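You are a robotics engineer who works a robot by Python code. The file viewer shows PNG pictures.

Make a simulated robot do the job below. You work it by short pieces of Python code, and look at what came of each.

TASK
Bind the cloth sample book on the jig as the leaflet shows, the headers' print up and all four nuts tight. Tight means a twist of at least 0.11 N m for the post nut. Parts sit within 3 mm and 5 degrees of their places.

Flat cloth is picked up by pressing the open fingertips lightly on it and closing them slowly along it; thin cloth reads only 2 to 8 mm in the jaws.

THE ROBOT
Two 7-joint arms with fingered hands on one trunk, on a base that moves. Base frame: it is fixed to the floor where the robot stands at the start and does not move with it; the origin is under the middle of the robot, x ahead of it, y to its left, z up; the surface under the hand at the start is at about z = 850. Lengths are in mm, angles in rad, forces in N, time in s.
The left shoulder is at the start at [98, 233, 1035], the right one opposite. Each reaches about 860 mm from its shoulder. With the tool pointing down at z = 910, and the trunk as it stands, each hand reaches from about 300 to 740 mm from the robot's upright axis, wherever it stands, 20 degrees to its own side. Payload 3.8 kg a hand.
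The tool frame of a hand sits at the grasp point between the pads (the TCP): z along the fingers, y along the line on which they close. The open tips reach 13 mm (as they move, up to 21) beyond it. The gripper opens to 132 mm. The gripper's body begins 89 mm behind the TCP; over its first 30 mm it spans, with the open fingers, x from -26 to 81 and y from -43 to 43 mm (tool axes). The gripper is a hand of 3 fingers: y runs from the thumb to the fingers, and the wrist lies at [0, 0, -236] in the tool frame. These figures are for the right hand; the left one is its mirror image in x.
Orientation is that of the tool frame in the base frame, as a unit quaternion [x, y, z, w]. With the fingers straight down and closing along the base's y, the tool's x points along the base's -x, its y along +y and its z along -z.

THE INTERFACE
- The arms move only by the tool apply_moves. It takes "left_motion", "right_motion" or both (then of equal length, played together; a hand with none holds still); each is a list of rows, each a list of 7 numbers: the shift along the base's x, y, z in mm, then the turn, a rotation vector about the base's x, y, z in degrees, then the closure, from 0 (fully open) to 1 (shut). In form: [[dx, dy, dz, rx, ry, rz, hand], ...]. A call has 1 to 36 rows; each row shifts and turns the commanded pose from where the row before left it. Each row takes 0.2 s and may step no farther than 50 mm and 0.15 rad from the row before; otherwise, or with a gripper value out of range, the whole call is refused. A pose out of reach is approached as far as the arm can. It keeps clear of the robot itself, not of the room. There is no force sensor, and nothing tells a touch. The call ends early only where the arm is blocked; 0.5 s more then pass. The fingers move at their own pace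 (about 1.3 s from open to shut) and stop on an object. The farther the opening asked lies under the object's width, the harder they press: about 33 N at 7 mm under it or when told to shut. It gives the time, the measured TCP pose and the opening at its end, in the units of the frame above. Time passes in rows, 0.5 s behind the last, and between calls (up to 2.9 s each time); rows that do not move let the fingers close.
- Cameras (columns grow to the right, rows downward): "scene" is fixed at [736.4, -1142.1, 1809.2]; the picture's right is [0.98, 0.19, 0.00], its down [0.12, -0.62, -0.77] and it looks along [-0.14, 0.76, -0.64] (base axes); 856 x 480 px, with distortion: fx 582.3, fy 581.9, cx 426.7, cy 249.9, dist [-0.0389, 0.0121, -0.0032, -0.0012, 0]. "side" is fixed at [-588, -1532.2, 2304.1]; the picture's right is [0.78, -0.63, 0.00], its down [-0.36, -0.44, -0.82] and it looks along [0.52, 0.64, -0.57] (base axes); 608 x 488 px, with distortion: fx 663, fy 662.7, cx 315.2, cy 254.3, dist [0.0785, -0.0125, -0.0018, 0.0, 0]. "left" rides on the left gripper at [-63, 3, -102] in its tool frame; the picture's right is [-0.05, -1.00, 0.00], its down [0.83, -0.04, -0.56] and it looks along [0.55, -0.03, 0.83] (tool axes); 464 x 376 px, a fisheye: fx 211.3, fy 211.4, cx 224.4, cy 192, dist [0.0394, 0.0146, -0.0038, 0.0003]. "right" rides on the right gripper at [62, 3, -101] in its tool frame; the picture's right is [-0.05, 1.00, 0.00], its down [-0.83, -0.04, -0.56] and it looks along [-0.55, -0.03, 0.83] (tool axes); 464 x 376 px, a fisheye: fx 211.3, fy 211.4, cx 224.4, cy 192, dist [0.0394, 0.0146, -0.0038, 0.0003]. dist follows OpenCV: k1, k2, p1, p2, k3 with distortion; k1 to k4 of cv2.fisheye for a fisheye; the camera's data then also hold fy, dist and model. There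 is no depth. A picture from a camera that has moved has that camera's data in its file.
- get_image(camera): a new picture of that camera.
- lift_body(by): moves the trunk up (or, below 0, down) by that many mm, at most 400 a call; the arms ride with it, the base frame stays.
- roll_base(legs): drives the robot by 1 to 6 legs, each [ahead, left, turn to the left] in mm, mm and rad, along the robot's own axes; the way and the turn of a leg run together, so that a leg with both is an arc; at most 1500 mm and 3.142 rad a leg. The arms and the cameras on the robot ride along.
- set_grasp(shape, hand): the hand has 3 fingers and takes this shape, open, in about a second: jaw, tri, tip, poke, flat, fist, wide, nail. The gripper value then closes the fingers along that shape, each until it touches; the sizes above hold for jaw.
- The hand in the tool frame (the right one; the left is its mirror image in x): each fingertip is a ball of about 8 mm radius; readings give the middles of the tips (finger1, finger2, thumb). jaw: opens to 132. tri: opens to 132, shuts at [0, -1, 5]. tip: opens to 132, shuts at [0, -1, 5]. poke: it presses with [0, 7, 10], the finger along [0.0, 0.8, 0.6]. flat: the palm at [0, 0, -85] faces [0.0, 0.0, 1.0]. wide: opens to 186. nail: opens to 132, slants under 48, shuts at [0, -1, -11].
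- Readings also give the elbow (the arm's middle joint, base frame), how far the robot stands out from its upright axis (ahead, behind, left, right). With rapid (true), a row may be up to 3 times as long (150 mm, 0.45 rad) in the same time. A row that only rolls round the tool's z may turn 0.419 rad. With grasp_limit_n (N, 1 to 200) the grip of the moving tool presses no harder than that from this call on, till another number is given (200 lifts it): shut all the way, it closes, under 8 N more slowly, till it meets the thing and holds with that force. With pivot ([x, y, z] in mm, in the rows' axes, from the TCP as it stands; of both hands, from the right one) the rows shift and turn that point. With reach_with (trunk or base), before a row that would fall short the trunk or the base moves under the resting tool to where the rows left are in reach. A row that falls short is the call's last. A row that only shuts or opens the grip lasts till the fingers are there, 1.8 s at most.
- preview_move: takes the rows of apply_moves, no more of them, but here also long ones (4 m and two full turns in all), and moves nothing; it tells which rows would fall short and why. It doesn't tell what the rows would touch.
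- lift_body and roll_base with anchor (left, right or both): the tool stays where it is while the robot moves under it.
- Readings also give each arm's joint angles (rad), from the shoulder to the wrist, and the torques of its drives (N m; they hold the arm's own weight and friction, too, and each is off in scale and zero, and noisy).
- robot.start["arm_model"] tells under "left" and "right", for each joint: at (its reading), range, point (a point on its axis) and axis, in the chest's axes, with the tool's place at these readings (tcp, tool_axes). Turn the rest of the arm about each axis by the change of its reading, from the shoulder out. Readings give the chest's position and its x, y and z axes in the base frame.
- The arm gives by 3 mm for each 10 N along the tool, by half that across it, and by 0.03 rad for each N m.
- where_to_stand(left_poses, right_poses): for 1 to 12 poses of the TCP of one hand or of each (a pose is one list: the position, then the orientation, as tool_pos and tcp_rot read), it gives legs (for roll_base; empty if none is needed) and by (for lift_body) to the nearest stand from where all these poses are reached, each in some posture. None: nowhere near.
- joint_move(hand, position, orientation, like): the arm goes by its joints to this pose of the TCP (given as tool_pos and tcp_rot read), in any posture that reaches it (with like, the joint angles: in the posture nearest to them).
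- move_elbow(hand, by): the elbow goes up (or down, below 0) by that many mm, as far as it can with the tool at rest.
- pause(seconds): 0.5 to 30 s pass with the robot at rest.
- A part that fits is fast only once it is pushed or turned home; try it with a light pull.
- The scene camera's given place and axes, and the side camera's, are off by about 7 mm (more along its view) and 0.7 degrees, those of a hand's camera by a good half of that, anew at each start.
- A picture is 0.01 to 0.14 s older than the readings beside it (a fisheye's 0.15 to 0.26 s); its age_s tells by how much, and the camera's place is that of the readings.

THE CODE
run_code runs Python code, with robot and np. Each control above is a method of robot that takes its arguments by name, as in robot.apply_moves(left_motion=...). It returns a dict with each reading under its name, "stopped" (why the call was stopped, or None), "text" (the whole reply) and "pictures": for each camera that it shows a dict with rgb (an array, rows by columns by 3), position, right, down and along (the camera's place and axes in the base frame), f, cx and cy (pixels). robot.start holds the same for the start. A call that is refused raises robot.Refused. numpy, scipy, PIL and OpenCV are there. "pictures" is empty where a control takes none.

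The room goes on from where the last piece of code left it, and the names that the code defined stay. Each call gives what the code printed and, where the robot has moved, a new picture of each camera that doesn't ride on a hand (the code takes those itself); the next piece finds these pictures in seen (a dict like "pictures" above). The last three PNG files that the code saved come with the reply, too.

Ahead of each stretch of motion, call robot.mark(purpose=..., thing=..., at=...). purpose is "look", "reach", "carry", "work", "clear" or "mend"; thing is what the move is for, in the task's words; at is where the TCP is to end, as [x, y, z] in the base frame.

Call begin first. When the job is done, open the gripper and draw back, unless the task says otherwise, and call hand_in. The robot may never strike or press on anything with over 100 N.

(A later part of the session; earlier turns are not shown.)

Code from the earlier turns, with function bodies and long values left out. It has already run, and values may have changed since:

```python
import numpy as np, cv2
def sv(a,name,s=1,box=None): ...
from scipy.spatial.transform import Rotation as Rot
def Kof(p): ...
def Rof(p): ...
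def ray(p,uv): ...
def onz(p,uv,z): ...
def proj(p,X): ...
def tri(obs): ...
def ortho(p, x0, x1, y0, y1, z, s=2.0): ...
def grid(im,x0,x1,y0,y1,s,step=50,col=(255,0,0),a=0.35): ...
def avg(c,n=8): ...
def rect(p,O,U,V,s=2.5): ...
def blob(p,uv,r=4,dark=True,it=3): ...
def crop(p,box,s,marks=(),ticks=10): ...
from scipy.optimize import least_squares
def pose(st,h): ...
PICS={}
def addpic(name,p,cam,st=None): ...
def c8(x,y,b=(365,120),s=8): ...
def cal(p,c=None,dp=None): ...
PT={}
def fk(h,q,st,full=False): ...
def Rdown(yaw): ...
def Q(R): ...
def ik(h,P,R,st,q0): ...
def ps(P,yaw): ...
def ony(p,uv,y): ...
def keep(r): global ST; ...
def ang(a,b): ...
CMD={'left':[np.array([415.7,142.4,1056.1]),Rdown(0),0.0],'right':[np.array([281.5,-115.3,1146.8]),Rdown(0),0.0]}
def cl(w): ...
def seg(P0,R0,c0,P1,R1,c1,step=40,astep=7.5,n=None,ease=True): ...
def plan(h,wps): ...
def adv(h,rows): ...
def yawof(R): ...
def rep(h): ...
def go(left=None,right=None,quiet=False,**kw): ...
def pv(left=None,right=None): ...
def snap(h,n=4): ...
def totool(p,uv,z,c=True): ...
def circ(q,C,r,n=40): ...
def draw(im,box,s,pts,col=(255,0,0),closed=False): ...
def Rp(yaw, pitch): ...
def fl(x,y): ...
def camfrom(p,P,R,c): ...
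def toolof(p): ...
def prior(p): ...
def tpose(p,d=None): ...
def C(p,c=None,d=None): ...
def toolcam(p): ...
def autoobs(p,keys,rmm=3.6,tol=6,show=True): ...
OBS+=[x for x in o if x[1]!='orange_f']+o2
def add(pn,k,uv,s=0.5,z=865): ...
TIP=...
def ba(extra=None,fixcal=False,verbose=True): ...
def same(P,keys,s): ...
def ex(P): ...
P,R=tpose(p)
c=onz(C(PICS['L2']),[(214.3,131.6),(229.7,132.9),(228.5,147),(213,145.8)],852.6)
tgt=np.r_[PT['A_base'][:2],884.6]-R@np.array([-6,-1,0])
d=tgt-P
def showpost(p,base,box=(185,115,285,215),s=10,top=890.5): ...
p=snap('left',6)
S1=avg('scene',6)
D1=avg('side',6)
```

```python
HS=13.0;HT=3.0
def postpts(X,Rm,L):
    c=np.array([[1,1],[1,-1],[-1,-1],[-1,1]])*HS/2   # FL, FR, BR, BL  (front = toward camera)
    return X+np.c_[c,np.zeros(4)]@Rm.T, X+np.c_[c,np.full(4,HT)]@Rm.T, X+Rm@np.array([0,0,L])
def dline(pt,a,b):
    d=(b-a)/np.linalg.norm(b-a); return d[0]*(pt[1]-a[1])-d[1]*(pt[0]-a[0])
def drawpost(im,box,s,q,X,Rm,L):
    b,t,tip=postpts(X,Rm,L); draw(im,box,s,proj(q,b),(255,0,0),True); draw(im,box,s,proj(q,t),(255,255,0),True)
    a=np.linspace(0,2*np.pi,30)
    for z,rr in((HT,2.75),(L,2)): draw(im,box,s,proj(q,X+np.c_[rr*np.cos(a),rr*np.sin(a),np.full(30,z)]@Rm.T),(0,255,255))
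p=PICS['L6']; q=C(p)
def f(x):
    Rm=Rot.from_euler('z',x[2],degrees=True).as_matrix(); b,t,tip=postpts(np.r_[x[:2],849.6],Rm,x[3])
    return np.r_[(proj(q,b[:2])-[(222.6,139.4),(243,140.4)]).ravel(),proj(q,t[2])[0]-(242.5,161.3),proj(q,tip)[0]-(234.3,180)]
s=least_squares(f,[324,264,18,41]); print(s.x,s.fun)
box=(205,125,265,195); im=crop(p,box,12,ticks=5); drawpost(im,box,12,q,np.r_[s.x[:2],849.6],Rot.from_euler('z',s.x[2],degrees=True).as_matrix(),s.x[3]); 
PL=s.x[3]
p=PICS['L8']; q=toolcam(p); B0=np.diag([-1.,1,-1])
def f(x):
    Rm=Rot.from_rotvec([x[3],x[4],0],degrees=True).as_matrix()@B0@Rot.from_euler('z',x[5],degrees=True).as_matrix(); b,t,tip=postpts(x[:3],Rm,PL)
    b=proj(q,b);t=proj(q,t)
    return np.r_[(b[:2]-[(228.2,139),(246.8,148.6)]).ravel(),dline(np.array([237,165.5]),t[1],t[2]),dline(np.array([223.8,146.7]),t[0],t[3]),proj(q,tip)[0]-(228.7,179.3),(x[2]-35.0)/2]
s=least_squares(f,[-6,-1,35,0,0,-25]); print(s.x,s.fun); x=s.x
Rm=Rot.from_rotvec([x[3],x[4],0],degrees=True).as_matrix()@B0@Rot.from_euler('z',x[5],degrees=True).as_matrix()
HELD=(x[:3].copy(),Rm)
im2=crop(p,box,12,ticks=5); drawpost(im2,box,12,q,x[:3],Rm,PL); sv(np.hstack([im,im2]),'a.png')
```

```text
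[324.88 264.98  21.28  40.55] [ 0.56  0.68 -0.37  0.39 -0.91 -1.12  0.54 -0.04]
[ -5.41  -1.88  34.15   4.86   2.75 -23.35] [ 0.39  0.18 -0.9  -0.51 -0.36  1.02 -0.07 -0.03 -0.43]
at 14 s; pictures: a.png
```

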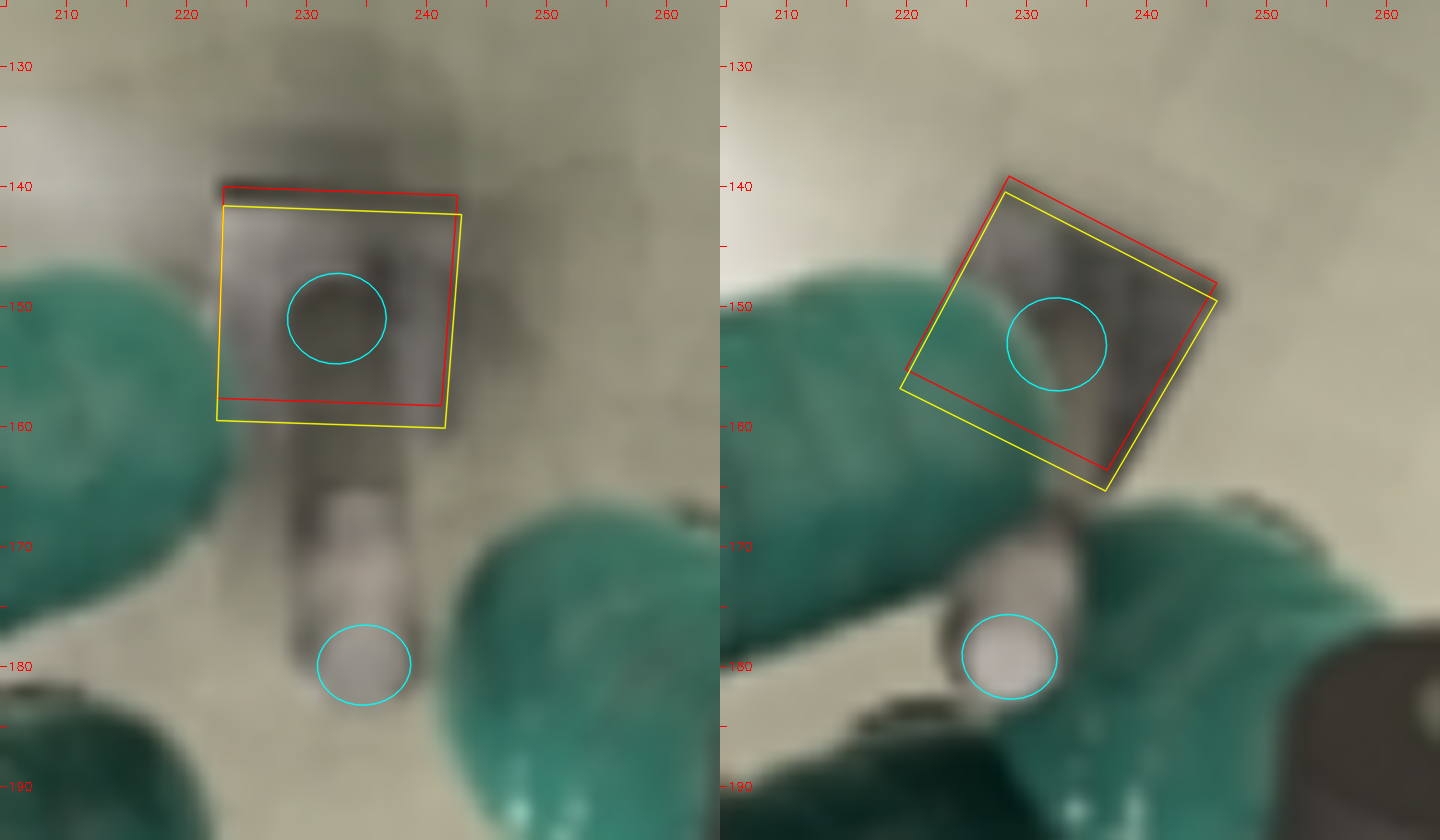

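```python
HS=13.8
s=least_squares(f,[-6,-1,35,0,0,-25]); print(s.x,s.fun); x=s.x
def heldof(x): return (np.array(x[:3]),Rot.from_rotvec([x[3],x[4],0],degrees=True).as_matrix()@B0@Rot.from_euler('z',x[5],degrees=True).as_matrix())
HELD=heldof(x)
JY=ang((PT['pk_LN']+PT['pk_RN'])/2,(PT['pk_LF']+PT['pk_RF'])/2)[0]; JY2=ang((PT['pk_RN']+PT['pk_RF'])/2,(PT['pk_LN']+PT['pk_LF'])/2)[0]-90; print(JY,JY2); JY=7.1
def Rz(a): return Rot.from_euler('z',a,degrees=True).as_matrix()
def toolfor(held,X,Rm):
    R=Rm@held[1].T; return np.array(X)-R@held[0],R
P,R=toolfor(HELD,PT['pk_LN']+[0,0,12],Rz(JY)); print(P,yawof(R),R[:,2])
w=[dict(P=(P+CMD['left'][0])/2+[0,0,15],R=Rot.from_rotvec(Rot.from_matrix(R@CMD['left'][1].T).as_rotvec()/2).as_matrix()@CMD['left'][1],step=30,ease=False),dict(P=P,R=R,step=30)]
r=go(left=w)
p=snap('left',6); print(p['name'],tpose(p)[0])
sv(p['rgb'],'a.png',2.5)
box=(150,50,340,220); im=crop(p,box,7)
def sq(X,a,yaw): return X+np.array([[1,1,0],[1,-1,0],[-1,-1,0],[-1,1,0]])*a/2@Rz(yaw).T
for k in ['pk_LN','pk_LF','pk_RN','pk_RF']: draw(im,box,7,proj(C(p),sq(PT[k],15,JY)),(0,255,0),True)
drawpost(im,box,7,toolcam(p),*HELD,PL); sv(im,'b.png')
```

```text
[ -4.81  -1.72  34.74   4.57   3.08 -24.31] [ 0.06 -0.15 -0.42 -0.08 -0.01  0.45 -0.03 -0.01 -0.13]
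6.999511572966937 7.138063734940559
[503.32 112.84 909.31] 31.53413223204462 [ 0.   0.1 -1. ]
left t 16.3 pos [502.6 113.5 906. ] err [-0.72  0.66 -3.31] rot err [-0.15 -0.16  0.08] yaw 31.6 w 0.1 tips [[-12.4, 8.6, 4.5], [12.1, 4.0, 4.4], [0.4, -6.7, 3.5]] q [2.187, 0.998, -1.232, 1.758, -1.374, 1.787, 0.25] tau [11.26, 5.43, 3.93, -1.84, -0.14, 0.01, 0.06] stop None
L9 [502.71 113.6  906.33]
at 16 s; pictures: scene, side, a.png, b.png
```

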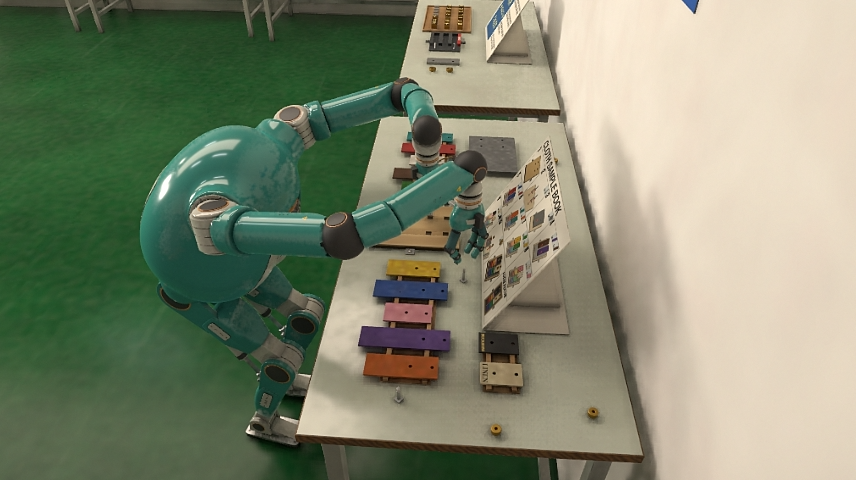

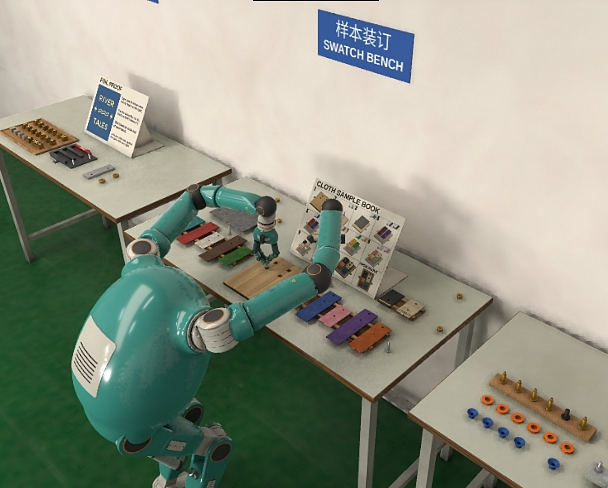

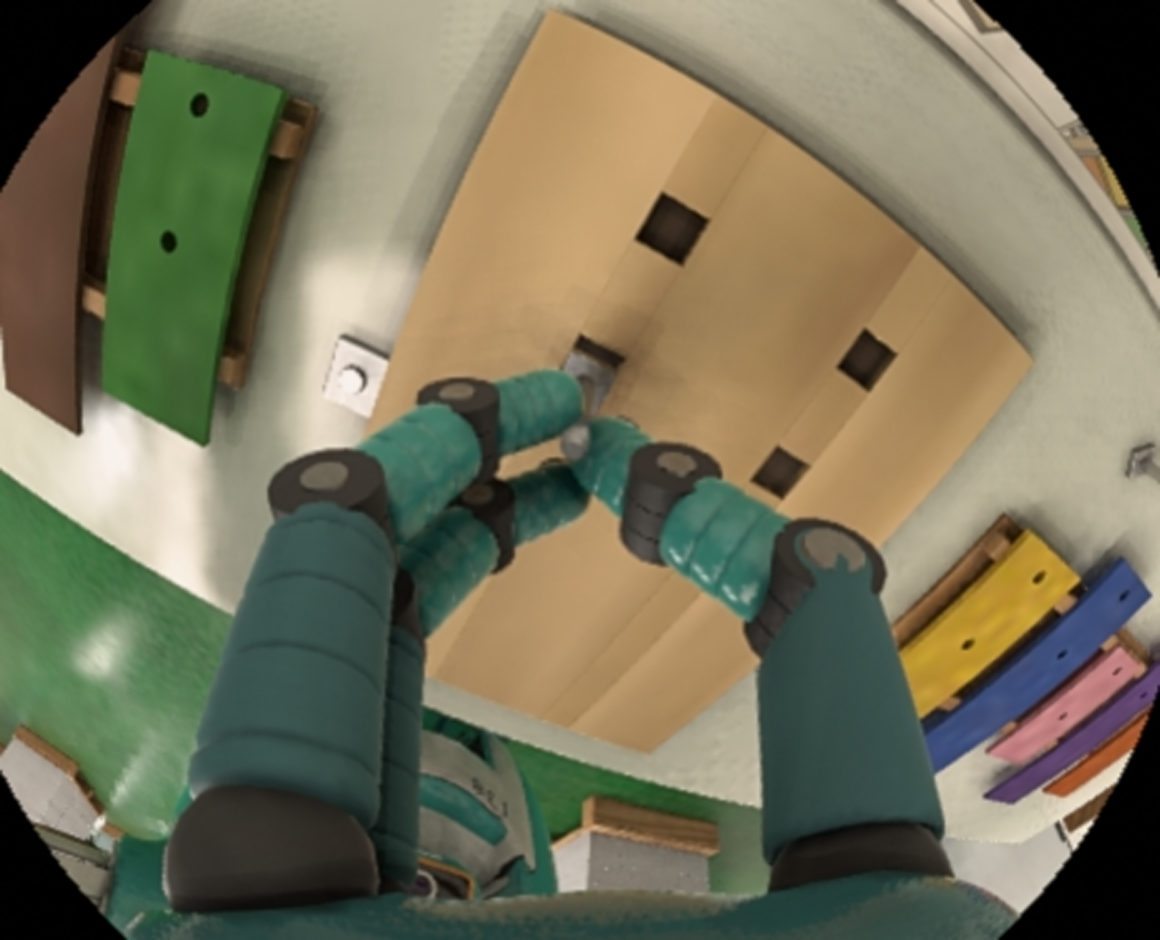

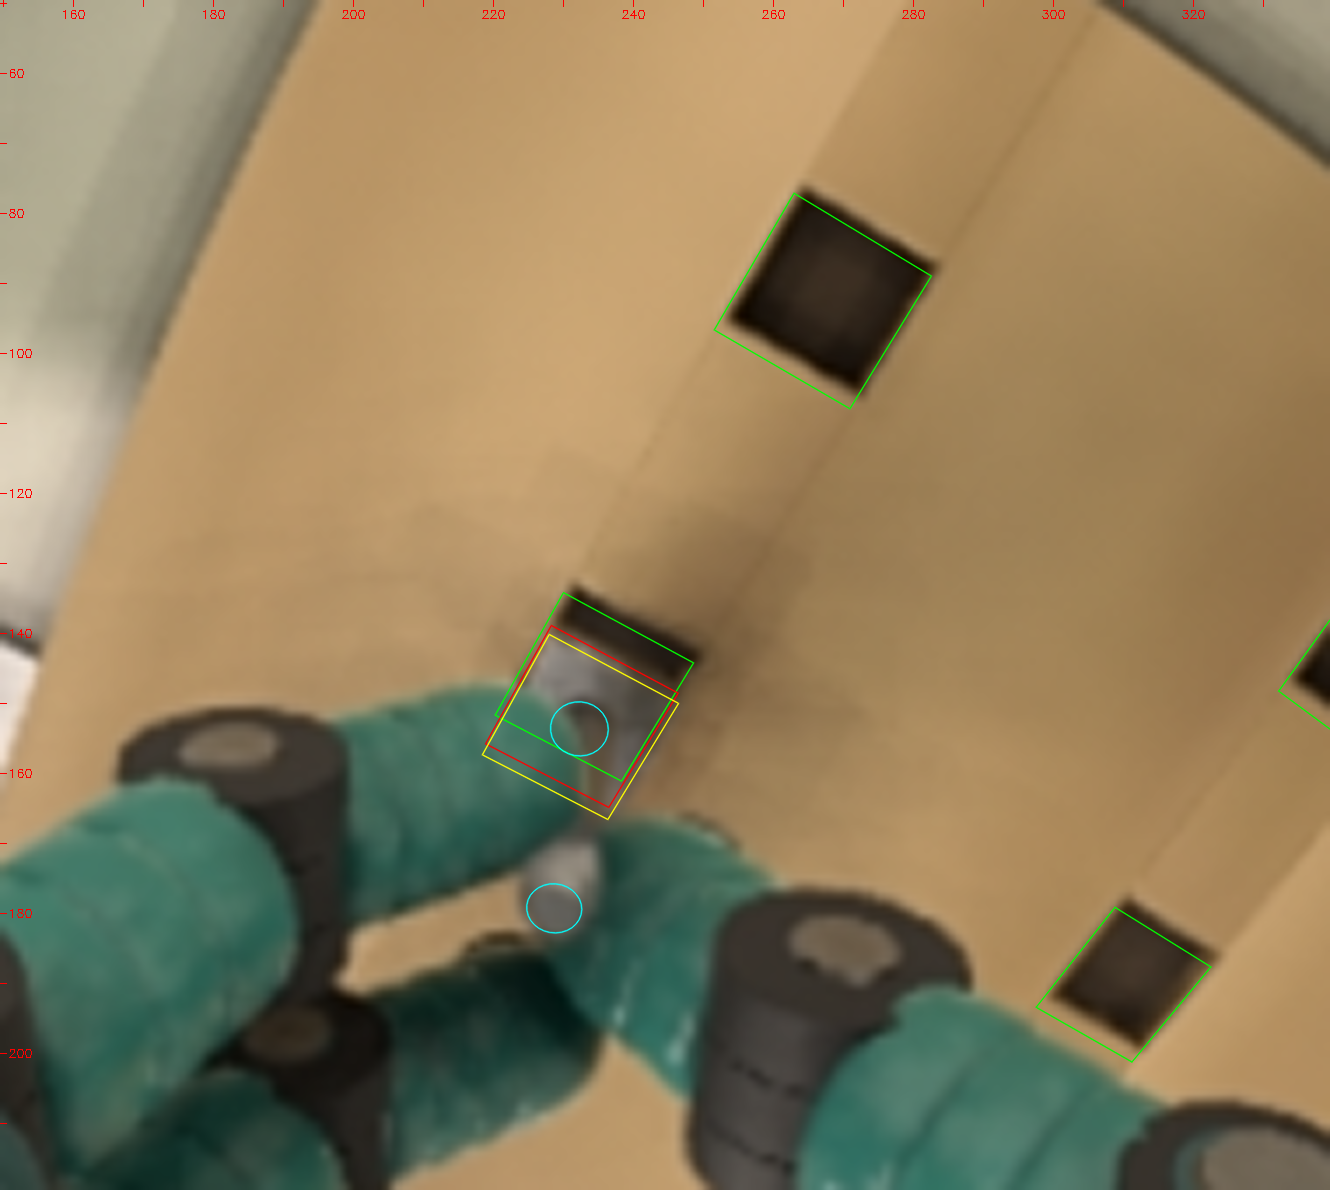

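```python
from scipy.ndimage import map_coordinates, gaussian_filter1d
def samp(p,q,X):
    uv=proj(q,X.reshape(-1,3))
    if 'f32' not in p: p['f32']=p['rgb'].astype(np.float32)
    return np.stack([map_coordinates(p['f32'][:,:,c],[uv[:,1],uv[:,0]],order=1,mode='nearest') for c in range(3)],-1).reshape(X.shape[:-1]+(3,))
def edge(p,q,Cn,n,t,half,rng=2.5,sign=0):
    s=np.arange(-rng,rng+.01,0.05); a=np.linspace(-half,half,15)
    I=samp(p,q,Cn+s[:,None,None]*n+a[None,:,None]*t).mean(1)
    G=gaussian_filter1d(I,6,axis=0,order=1,mode='nearest')
    g=np.linalg.norm(G,axis=1) if sign==0 else sign*G.mean(1)
    i=np.argmax(g); w=np.clip(g-0.5*g[i],0,None); lo=i;hi=i
    while lo>0 and w[lo]>0: lo-=1
    while hi<len(s)-1 and w[hi]>0: hi+=1
    return (w[lo:hi+1]*s[lo:hi+1]).sum()/w[lo:hi+1].sum(), g[i]*20
def pocket(p,k,a=14.8,only=None):
    q=C(p); X=PT[k].copy(); ex_,ey_=Rz(JY)[:,0],Rz(JY)[:,1]
    for it in range(2):
        e=[edge(p,q,X+n*a/2,n,t,4,2.5,1)[0] for n,t in((ex_,ey_),(-ex_,ey_),(ey_,ex_),(-ey_,ex_))]
        X=X+ex_*(e[0]-e[1])/2+ey_*(e[2]-e[3])/2
    print(k,X-PT[k],'size',a+e[0]+e[1],a+e[2]+e[3]); return (p['name'],k,proj(q,X)[0],0.15)
p=PICS['L9']
OBS+=[pocket(p,k) for k in['pk_LF','pk_RN','pk_RF']]
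o=autoobs(p,['green_n','green_f','yellow_n','yellow_f','blue_n','blue_f','pink_n','pink_f'],tol=3); OBS+=o
for k,v in dict(jig_FR=(1033,360),jig_NR=(652,752),green_NR=(208,443)).items(): add('L9',k,c8(*v,(0,0),2.5),0.7)
for k,v in dict(brown_NL=(313,171),brown_NR=(555,220),green_NL=(679,102),green_NR=(897,202),jig_NL=(921,487),jig_NR=(1130,567)).items(): add('L6',k,c8(*v,(0,0),2.5),0.6)
TIP[0]=('left',(-12,12.2,5),(0,-.75,.65),(210.5,160)); TIP[1]=('left',(12,12.2,5),(0,-.75,.65),(209.3,195.3)); TIP[2]=('left',(0,-14.3,4.2),(0,.6,.8),(255,179.5))
ba(ex)
for k in ['A_base','pk_LN','pk_LF','pk_RN','pk_RF']: print(k,PT[k])
P,R=tpose(p); print('post bottom',P+R@HELD[0],'rel',P+R@HELD[0]-PT['pk_LN'],Rot.from_matrix(R@HELD[1]).as_rotvec(degrees=True))
```

```text
pk_LF [ 1.27 -0.12  0.  ] size 14.572327874907428 14.621617188444114
pk_RN [1.8  0.06 0.  ] size 14.523766145717305 14.537308201078126
pk_RF [1.59 0.   0.  ] size 14.33956780966994 14.628202364315252
green_n [65.2 97.1] -> [67.04 96.29] rad mm 3.40
green_f [77.4 42.1] -> [79.2  41.62] rad mm 3.61
yellow_n [386.1 259.2] -> [386.67 257.41] rad mm 2.60
yellow_f [414.6 232.3] -> [415.06 230.64] rad mm 2.63
blue_n [423.7 263. ] -> [424.31 261.42] rad mm 2.29
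blue_f [448.4 239.5] -> [449.16 237.89] rad mm 2.57
pink_n [423.9 287.8] -> [424.7 286.1] rad mm 2.64
pink_f [445.6 269.6] -> [446.35 268.08] rad mm 2.59
cost 131.3 ext 0.41
scene [-0.43 -0.68 -0.71] [-0.23  0.08 -0.55] +- [3.35 2.26 3.11] [0.08 0.13 0.16]
left [-3.19 -1.    2.03] [-0.43 -0.29 -0.19] +- [0.37 0.42 0.7 ] [0.12 0.08 0.08]
right [  0.33   1.6  -11.27] [-0.01 -0.01 -0.1 ] +- [0.41 0.47 0.63] [0.12 0.09 0.08]
S0 n41 rms 0.19 worst jig_FR [-0.15 -1.01]
L0 n27 rms 0.15 worst green_NR [0.5  0.13] true-read [ 0.77 -0.67 -1.35] true-cam [-0.13  0.43 -0.68] rot [-0.   -0.01  0.09]
R0 n24 rms 0.30 worst jig_NL [1.47 0.03] true-read [0.45 0.26 0.56] true-cam [ 0.17 -0.58  0.56] rot [ 0.03 -0.07  0.02]
R5 n12 rms 0.24 worst D_base [-0.44  0.98] true-read [ 0.63  0.34 -0.26] true-cam [-0.12  0.35  0.27] rot [ 0.01 -0.    0.07]
R4 n7 rms 0.24 worst nut2 [ 0.24 -0.57] true-read [-0.09  0.   -0.66] true-cam [-1.09 -1.07  0.22] rot [-0.01  0.07 -0.1 ]
L2 n10 rms 0.24 worst green_NR [ 0.46 -0.38] true-read [ 0.36 -0.23  0.73] true-cam [ 0.85 -1.1  -0.47] rot [ 0.01 -0.02  0.04]
L3 n8 rms 0.21 worst green_NL [-0.31 -0.46] true-read [-0.17  0.44  0.39] true-cam [ 0.63  1.28 -0.46] rot [0.01 0.   0.  ]
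L9 n14 rms 0.53 worst green_NR [-1.55  1.79] true-read [-0.89  0.6   0.86] true-cam [-1.1  0.4  0.2] rot [ 0.    0.08 -0.1 ]
L6 n6 rms 0.29 worst jig_NL [-0.19  0.81] true-read [-0.4   0.12  0.64] true-cam [ 0.12 -0.57 -0.58] rot [-0.02  0.01 -0.02]
tips [[-0.11  0.42  0.03  0.41  0.14  0.17 -0.59 -0.62  0.05  0.6  -0.21  1.74]
 [-1.02 -0.24  1.3  -0.35  0.81  0.94 -1.21  0.72  0.12  0.6   1.12 -1.65]]
A_base [323.89 265.09 853.38]
pk_LN [508.45 117.13 863.83]
pk_LF [553.1  122.79 863.81]
pk_RN [517.24  47.66 863.84]
pk_RF [561.92  53.21 863.85]
post bottom [506.92 118.41 872.4 ] rel [-1.53  1.28  8.57] [-0.11 -0.08  7.13]
at 16 s; pictures: none, as the robot has not moved
```

```python
OBS[:]=[o for o in OBS if not(o[0]=='L9' and o[1]=='green_NR') and not (o[0]=='R0' and o[1]=='jig_NL')]
def locate(p,obs,show=True):
    X=np.array([PT[o[1]] for o in obs]); U=np.array([o[2] for o in obs]); S=np.array([o[3] for o in obs])[:,None]
    sp=np.array([0.7]*3+[0.0015]*3)
    f=lambda d: np.r_[((proj(C(p,d=d),X)-U)/S).ravel(),d/sp]
    s=least_squares(f,np.zeros(6),x_scale=sp,loss='soft_l1',f_scale=2); p['d']=s.x
    if show: print('locate',p['name'],'d',s.x[:3],np.degrees(s.x[3:]),'res',np.round((proj(C(p),X)-U).ravel(),2))
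r=go(left=[dict(d=(1.5,-1.3,-3),n=1),dict(d=(0,0,-3.8),n=2)])
p=snap('left',6)
ob=[pocket(p,k) for k in['pk_LF','pk_RN','pk_RF']]+autoobs(p,['green_n','green_f','yellow_n','yellow_f'],tol=3,show=False); locate(p,ob); OBS+=ob
P,R=tpose(p); print(p['name'],'rel',P+R@HELD[0]-PT['pk_LN'],Rot.from_matrix(R@HELD[1]).as_rotvec(degrees=True))
def showins(p,k,box=(205,122,265,192),s=12):
    im0=crop(p,box,s,ticks=5); im=im0.copy(); draw(im,box,s,proj(C(p),sq(PT[k],14.7,JY)),(0,255,0),True); drawpost(im,box,s,toolcam(p),*HELD,PL); return np.hstack([im0,im])
sv(showins(p,'pk_LN'),'b.png')
```

```text
left t 17.2 pos [505.4 112.1 899.3] err [ 0.58  0.56 -3.21] rot err [-0.12 -0.27  0.18] yaw 31.7 w 0.1 tips [[-12.4, 8.6, 4.5], [12.1, 4.0, 4.4], [0.4, -6.7, 3.5]] q [2.176, 0.991, -1.237, 1.752, -1.388, 1.777, 0.244] tau [11.42, 5.47, 3.48, -1.29, -0.16, -0.01, 0.07] stop None
pk_LF [-0.16  0.16  0.  ] size 14.38831688976904 14.54394772535449
pk_RN [1.18 1.09 0.  ] size 12.35064373797315 14.581280070125828
pk_RF [-0.24  0.94  0.  ] size 14.37568214416054 14.541078893344526
locate L10 d [0.08 0.07 1.73] [ 0.01 -0.    0.01] res [ 0.14 -0.07 -0.7   0.76  0.02 -0.07  0.13  0.09 -0.08 -0.19  0.35 -0.34  0.21 -0.3 ]
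L10 rel [ 2.38 -1.17  3.51] [-0.17 -0.23  7.28]
at 17 s; pictures: scene, side, b.png
```

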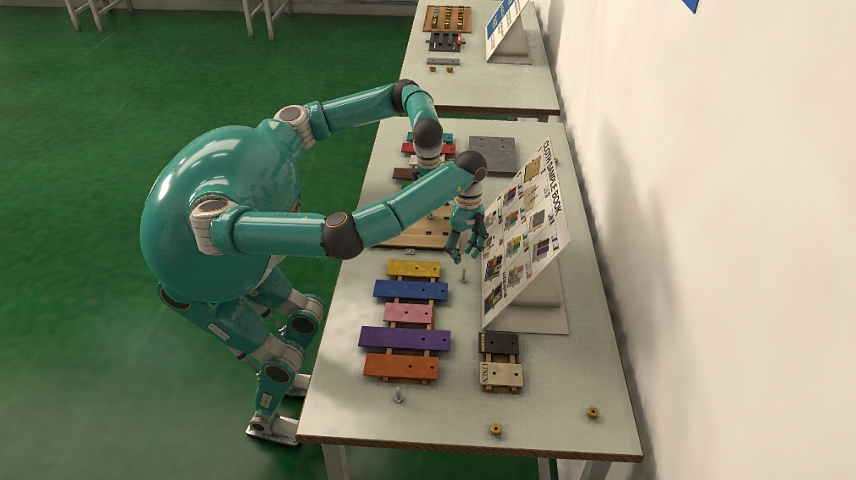

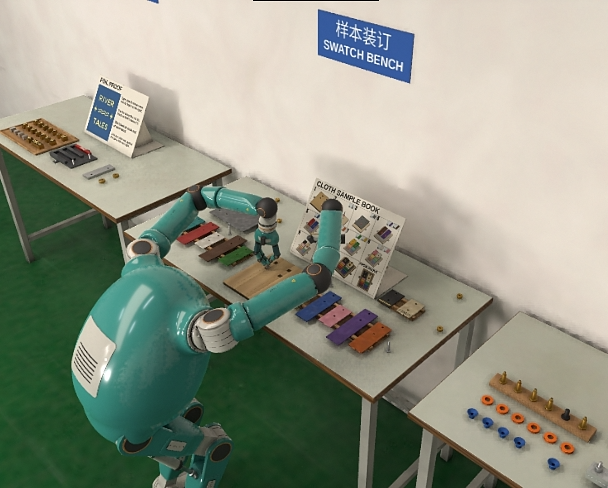

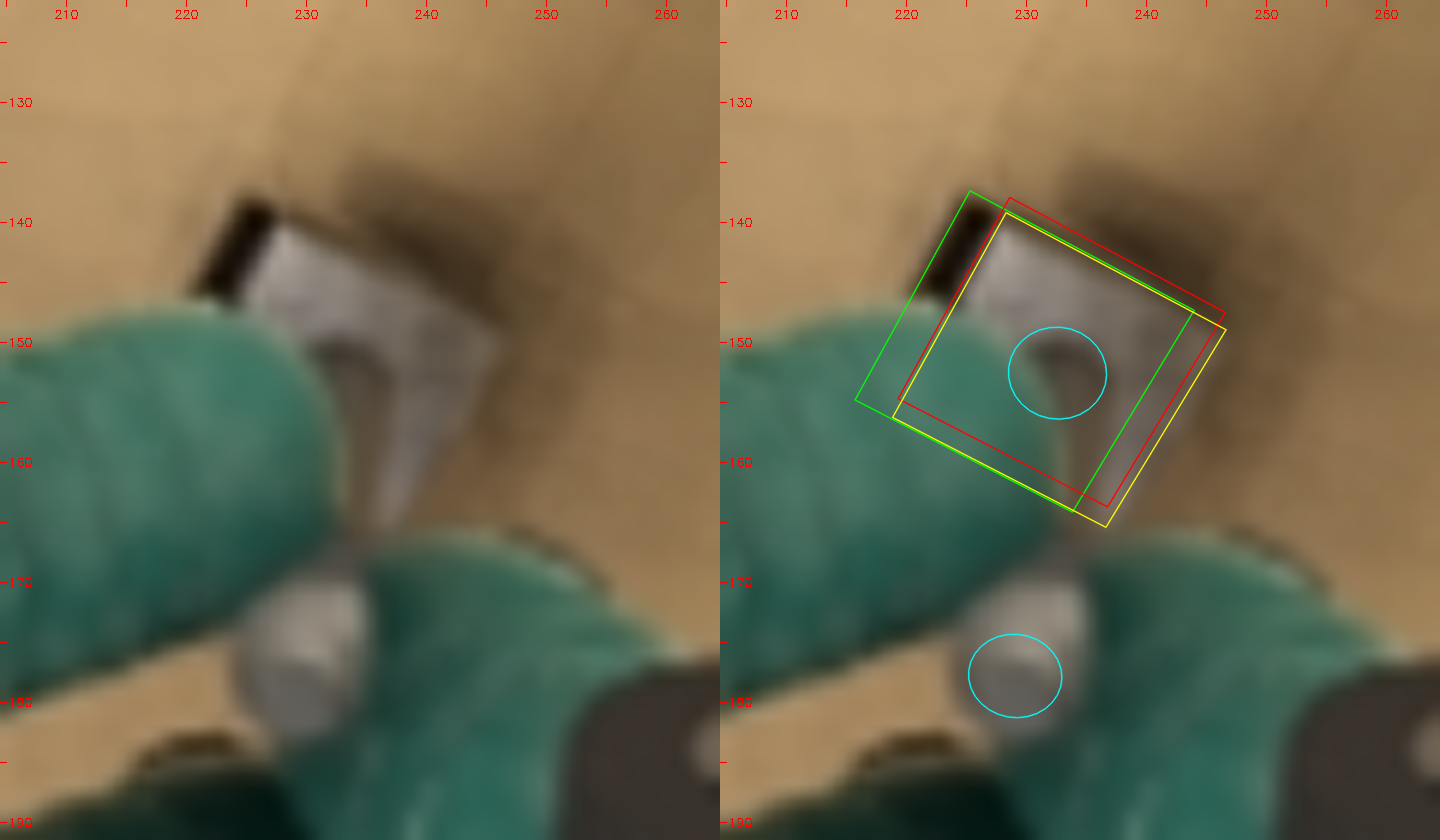

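```python
OBS[:]=[o for o in OBS if not(o[0]=='L10')]
def avg(c,n=6,skip=2):
    ps=[robot.get_image(camera=c)['pictures'][c] for i in range(n+skip)][skip:]
    p=dict(ps[-1]); p['rgb']=np.clip(np.mean([q['rgb'].astype(float) for q in ps],0)+.5,0,255).astype(np.uint8)
    p['allpos']=np.array([q['position'] for q in ps]); return p
p=snap('left',6); print(p['allpos'],PICS['L10']['position'])
print(np.abs(p['rgb'].astype(float)-PICS['L10']['rgb']).mean())
ob=[pocket(p,k) for k in['pk_LF','pk_RF']]+autoobs(p,['green_n','green_f','yellow_n','yellow_f','blue_n','blue_f'],tol=3,show=False); locate(p,ob); OBS+=ob
q=toolcam(PICS['L8'])
s=least_squares(f,[-6,-1,35,0,0,-25]); print(s.x,s.fun); HELD=heldof(s.x)
for pp in (PICS['L9'],p):
    P,R=tpose(pp); print(pp['name'],P,'rel',P+R@HELD[0]-PT['pk_LN'],Rot.from_matrix(R@HELD[1]).as_rotvec(degrees=True))
sv(showins(p,'pk_LN'),'b.png'); sv(p['rgb'],'a.png',2.5)
```

```text
[[ 556.   136.6 1005.5]
 [ 556.   136.6 1005.5]
 [ 556.   136.6 1005.5]
 [ 556.   136.6 1005.5]
 [ 556.   136.6 1005.5]
 [ 556.   136.6 1005.5]] [ 556.   136.6 1005.5]
0.3633681829298117
pk_LF [-0.16  0.16  0.  ] size 14.38835728370638 14.546033797162348
pk_RF [-0.24  0.94  0.  ] size 14.370187564756405 14.539387864760917
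locate L11 d [ 0.2  -0.09  1.55] [0.09 0.03 0.05] res [-0.03 -0.01 -0.    0.12  0.04  0.03 -0.16 -0.23  0.33  0.04  0.27  0.1   0.29  0.1  -4.85 -3.15]
[ -4.17  -1.57  34.63   4.6    2.87 -24.16] [ 0.12 -0.08 -0.5  -0.16 -0.09  0.56 -0.04 -0.01 -0.19]
L9 [501.71 114.1  906.86] rel [-2.16  1.07  8.67] [-0.03 -0.29  7.26]
L11 [505.67 111.51 901.61] rel [ 1.85 -1.49  3.43] [-0.02 -0.41  7.45]
at 17 s; pictures: b.png, a.png
```

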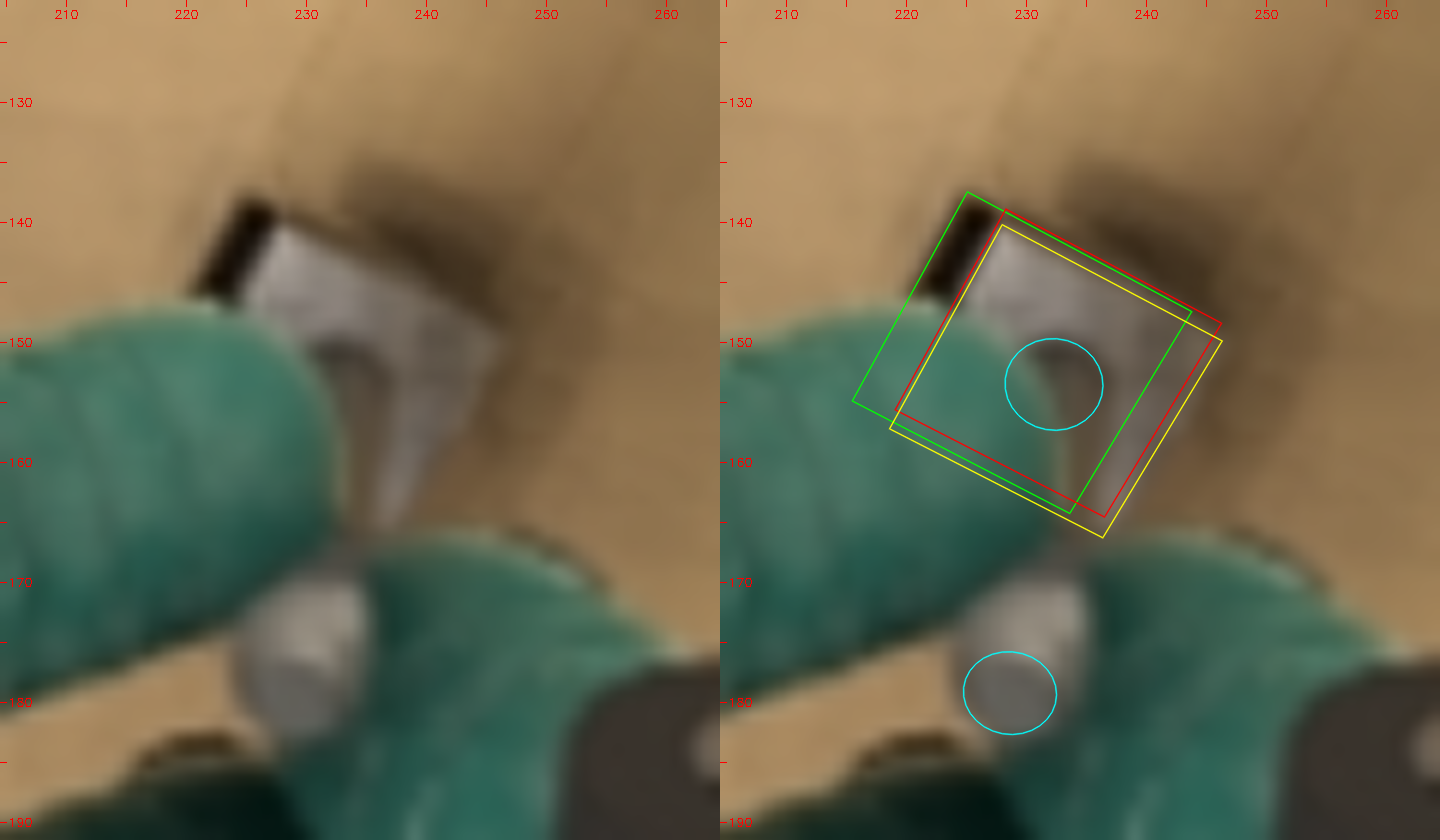

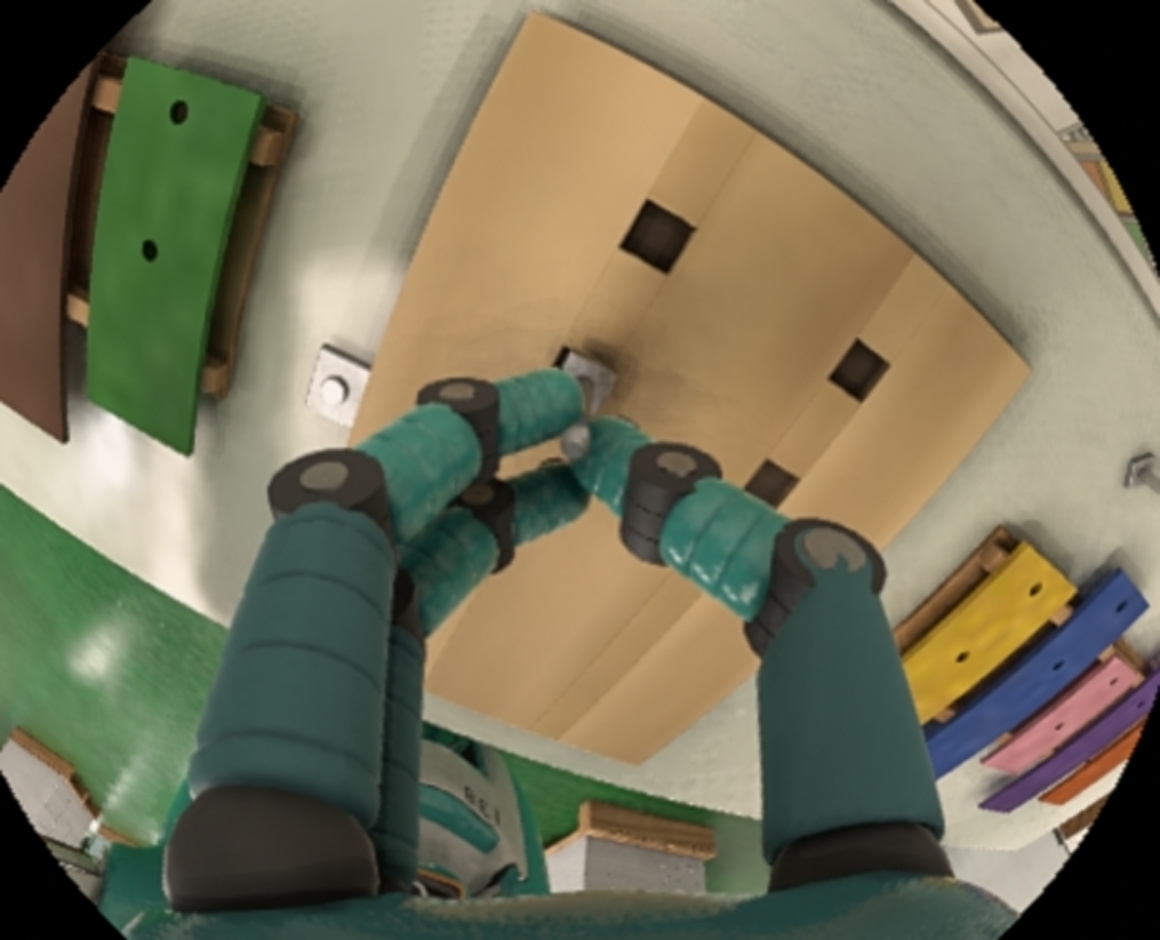

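```python
OBS[:]=[o for o in OBS if not(o[0]=='L11' and o[1]=='blue_f')]
def locate(p,obs,show=True,store=True):
    sp=np.array([0.7]*3+[0.0015]*3); obs=list(obs)
    while True:
        X=np.array([PT[o[1]] for o in obs]); U=np.array([o[2] for o in obs]); S=np.array([o[3] for o in obs])[:,None]
        f=lambda d: np.r_[((proj(C(p,d=d),X)-U)/S).ravel(),d/sp]
        s=least_squares(f,np.zeros(6),x_scale=sp,loss='soft_l1',f_scale=2); p['d']=s.x
        e=np.linalg.norm(proj(C(p),X)-U,axis=1); j=np.argmax(e/S[:,0])
        if e[j]/S[j,0]>4.5 and len(obs)>2: print('drop',obs[j][1],e[j]); obs.pop(j)
        else: break
    if store: OBS[:]=[o for o in OBS if o[0]!=p['name']]+obs
    if show: print('locate',p['name'],'n',len(obs),'d',s.x[:3],np.degrees(s.x[3:]),'max res %.2f'%e.max(),'true-cmd',tpose(p)[0]-CMD[p['cam']][0])
def pocket(p,k,a=14.6,show=False):
    q=C(p); X=PT[k].copy(); ex_,ey_=Rz(JY)[:,0],Rz(JY)[:,1]
    for it in range(2):
        e=[edge(p,q,X+n*a/2,n,t,4,2.5,1)[0] for n,t in((ex_,ey_),(-ex_,ey_),(ey_,ex_),(-ey_,ex_))]
        X=X+ex_*(e[0]-e[1])/2+ey_*(e[2]-e[3])/2
    ok=abs(e[0]+e[1])<0.6 and abs(e[2]+e[3])<0.6
    if show or not ok: print(k,X-PT[k],'size %.2f %.2f'%(a+e[0]+e[1],a+e[2]+e[3]),ok)
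    return [(p['name'],k,proj(q,X)[0],0.15)] if ok else []
def meas(h,pks,holes,k):
    p=snap(h,4); ob=sum([pocket(p,j) for j in pks],[])+autoobs(p,holes,tol=3,show=False); locate(p,ob)
    P,R=tpose(p); rel=P+R@HELD[0]-PT[k]; print(p['name'],'rel',rel,Rot.from_matrix(R@HELD[1]).as_rotvec(degrees=True)); return p,rel
r=go(left=[dict(d=(-1.85,1.5,-1),n=1),dict(d=(0,0,-1.2),n=1)])
p,rel=meas('left',['pk_LF','pk_RF'],['green_n','green_f','yellow_n','yellow_f','blue_n'],'pk_LN')
r=keep(robot.pause(seconds=0.7)); rep('left')
p,rel=meas('left',['pk_LF','pk_RF'],['green_n','green_f','yellow_n','yellow_f','blue_n'],'pk_LN')
sv(showins(p,'pk_LN'),'b.png')
```

```text
left t 18.0 pos [502.8 112.5 897.4] err [-0.17 -0.54 -2.91] rot err [-0.12 -0.27  0.07] yaw 31.6 w 0.1 tips [[-12.4, 8.6, 4.5], [12.1, 4.0, 4.4], [0.4, -6.7, 3.5]] q [2.171, 0.997, -1.236, 1.765, -1.389, 1.773, 0.251] tau [10.82, 5.15, 3.69, -0.98, -0.1, -0.04, 0.09] stop None
locate L12 n 7 d [-0.01 -0.71  0.42] [0.03 0.01 0.16] max res 0.34 true-cmd [ 0.45 -0.68 -1.39]
L12 rel [-0.36 -0.69  0.73] [-0.1  -0.44  7.48]
left t 18.7 pos [502.7 112.5 897.4] err [-0.27 -0.54 -2.91] rot err [-0.12 -0.27  0.07] yaw 31.6 w 0.1 tips [[-12.4, 8.6, 4.5], [12.1, 4.0, 4.4], [0.4, -6.7, 3.5]] q [2.171, 0.997, -1.236, 1.765, -1.389, 1.773, 0.251] tau [11.4, 4.88, 4.25, -1.91, -0.15, 0.07, 0.02] stop None
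locate L13 n 7 d [-0.01 -0.66 -0.63] [0.03 0.01 0.14] max res 0.34 true-cmd [ 0.4  -0.57 -2.44]
L13 rel [-0.42 -0.58 -0.32] [-0.09 -0.44  7.45]
at 19 s; pictures: scene, side, b.png
```

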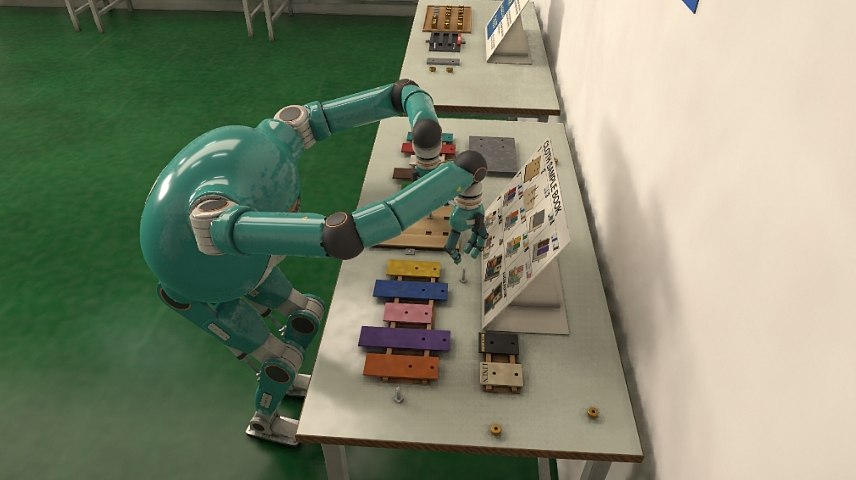

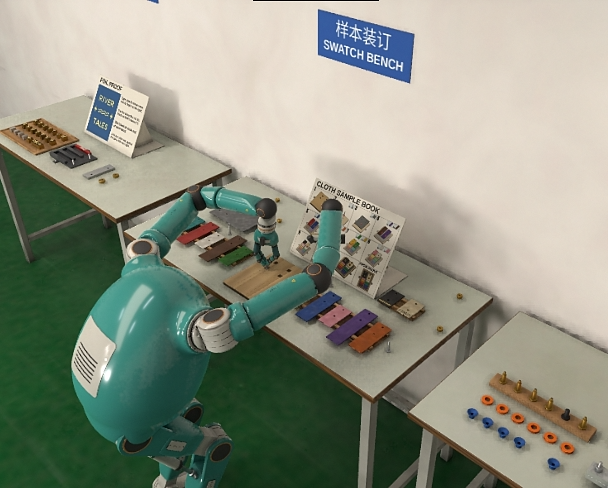

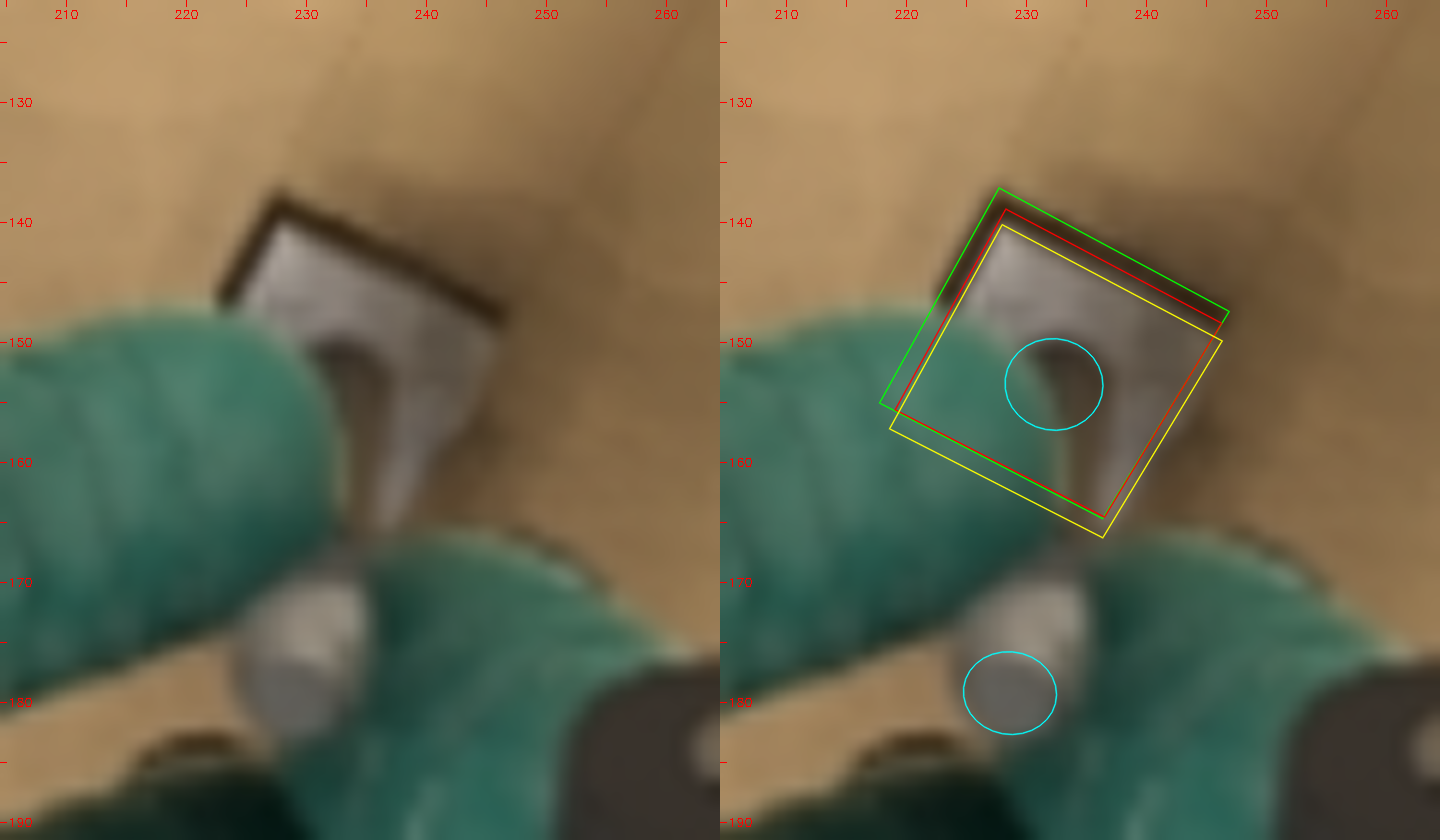

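```python
SET=dict(n=2,ease=False)
r=go(left=[dict(d=(0.45,0.6,0),n=1),dict(d=(0,0,-2.8),n=2),SET])
p,rel=meas('left',['pk_LF','pk_RF'],['green_n','green_f','yellow_n','yellow_f','blue_n'],'pk_LN')
sv(showins(p,'pk_LN'),'b.png')
```

```text
left t 19.7 pos [503.9 113.5 896.5] err [ 0.48 -0.14 -1.01] rot err [-0.12 -0.27  0.07] yaw 31.6 w 0.1 tips [[-11.6, 7.7, 5.2], [12.1, 4.0, 4.4], [0.4, -6.7, 3.5]] q [2.168, 1.0, -1.237, 1.77, -1.391, 1.77, 0.25] tau [11.39, 5.26, 3.85, -1.88, -0.1, 0.06, 0.02] stop None
locate L14 n 7 d [-0.17 -0.02 -0.47] [0.02 0.01 0.09] max res 0.22 true-cmd [-0.19 -0.15 -1.71]
L14 rel [-0.58  0.44 -2.39] [-0.09 -0.41  7.46]
at 20 s; pictures: scene, side, b.png
```

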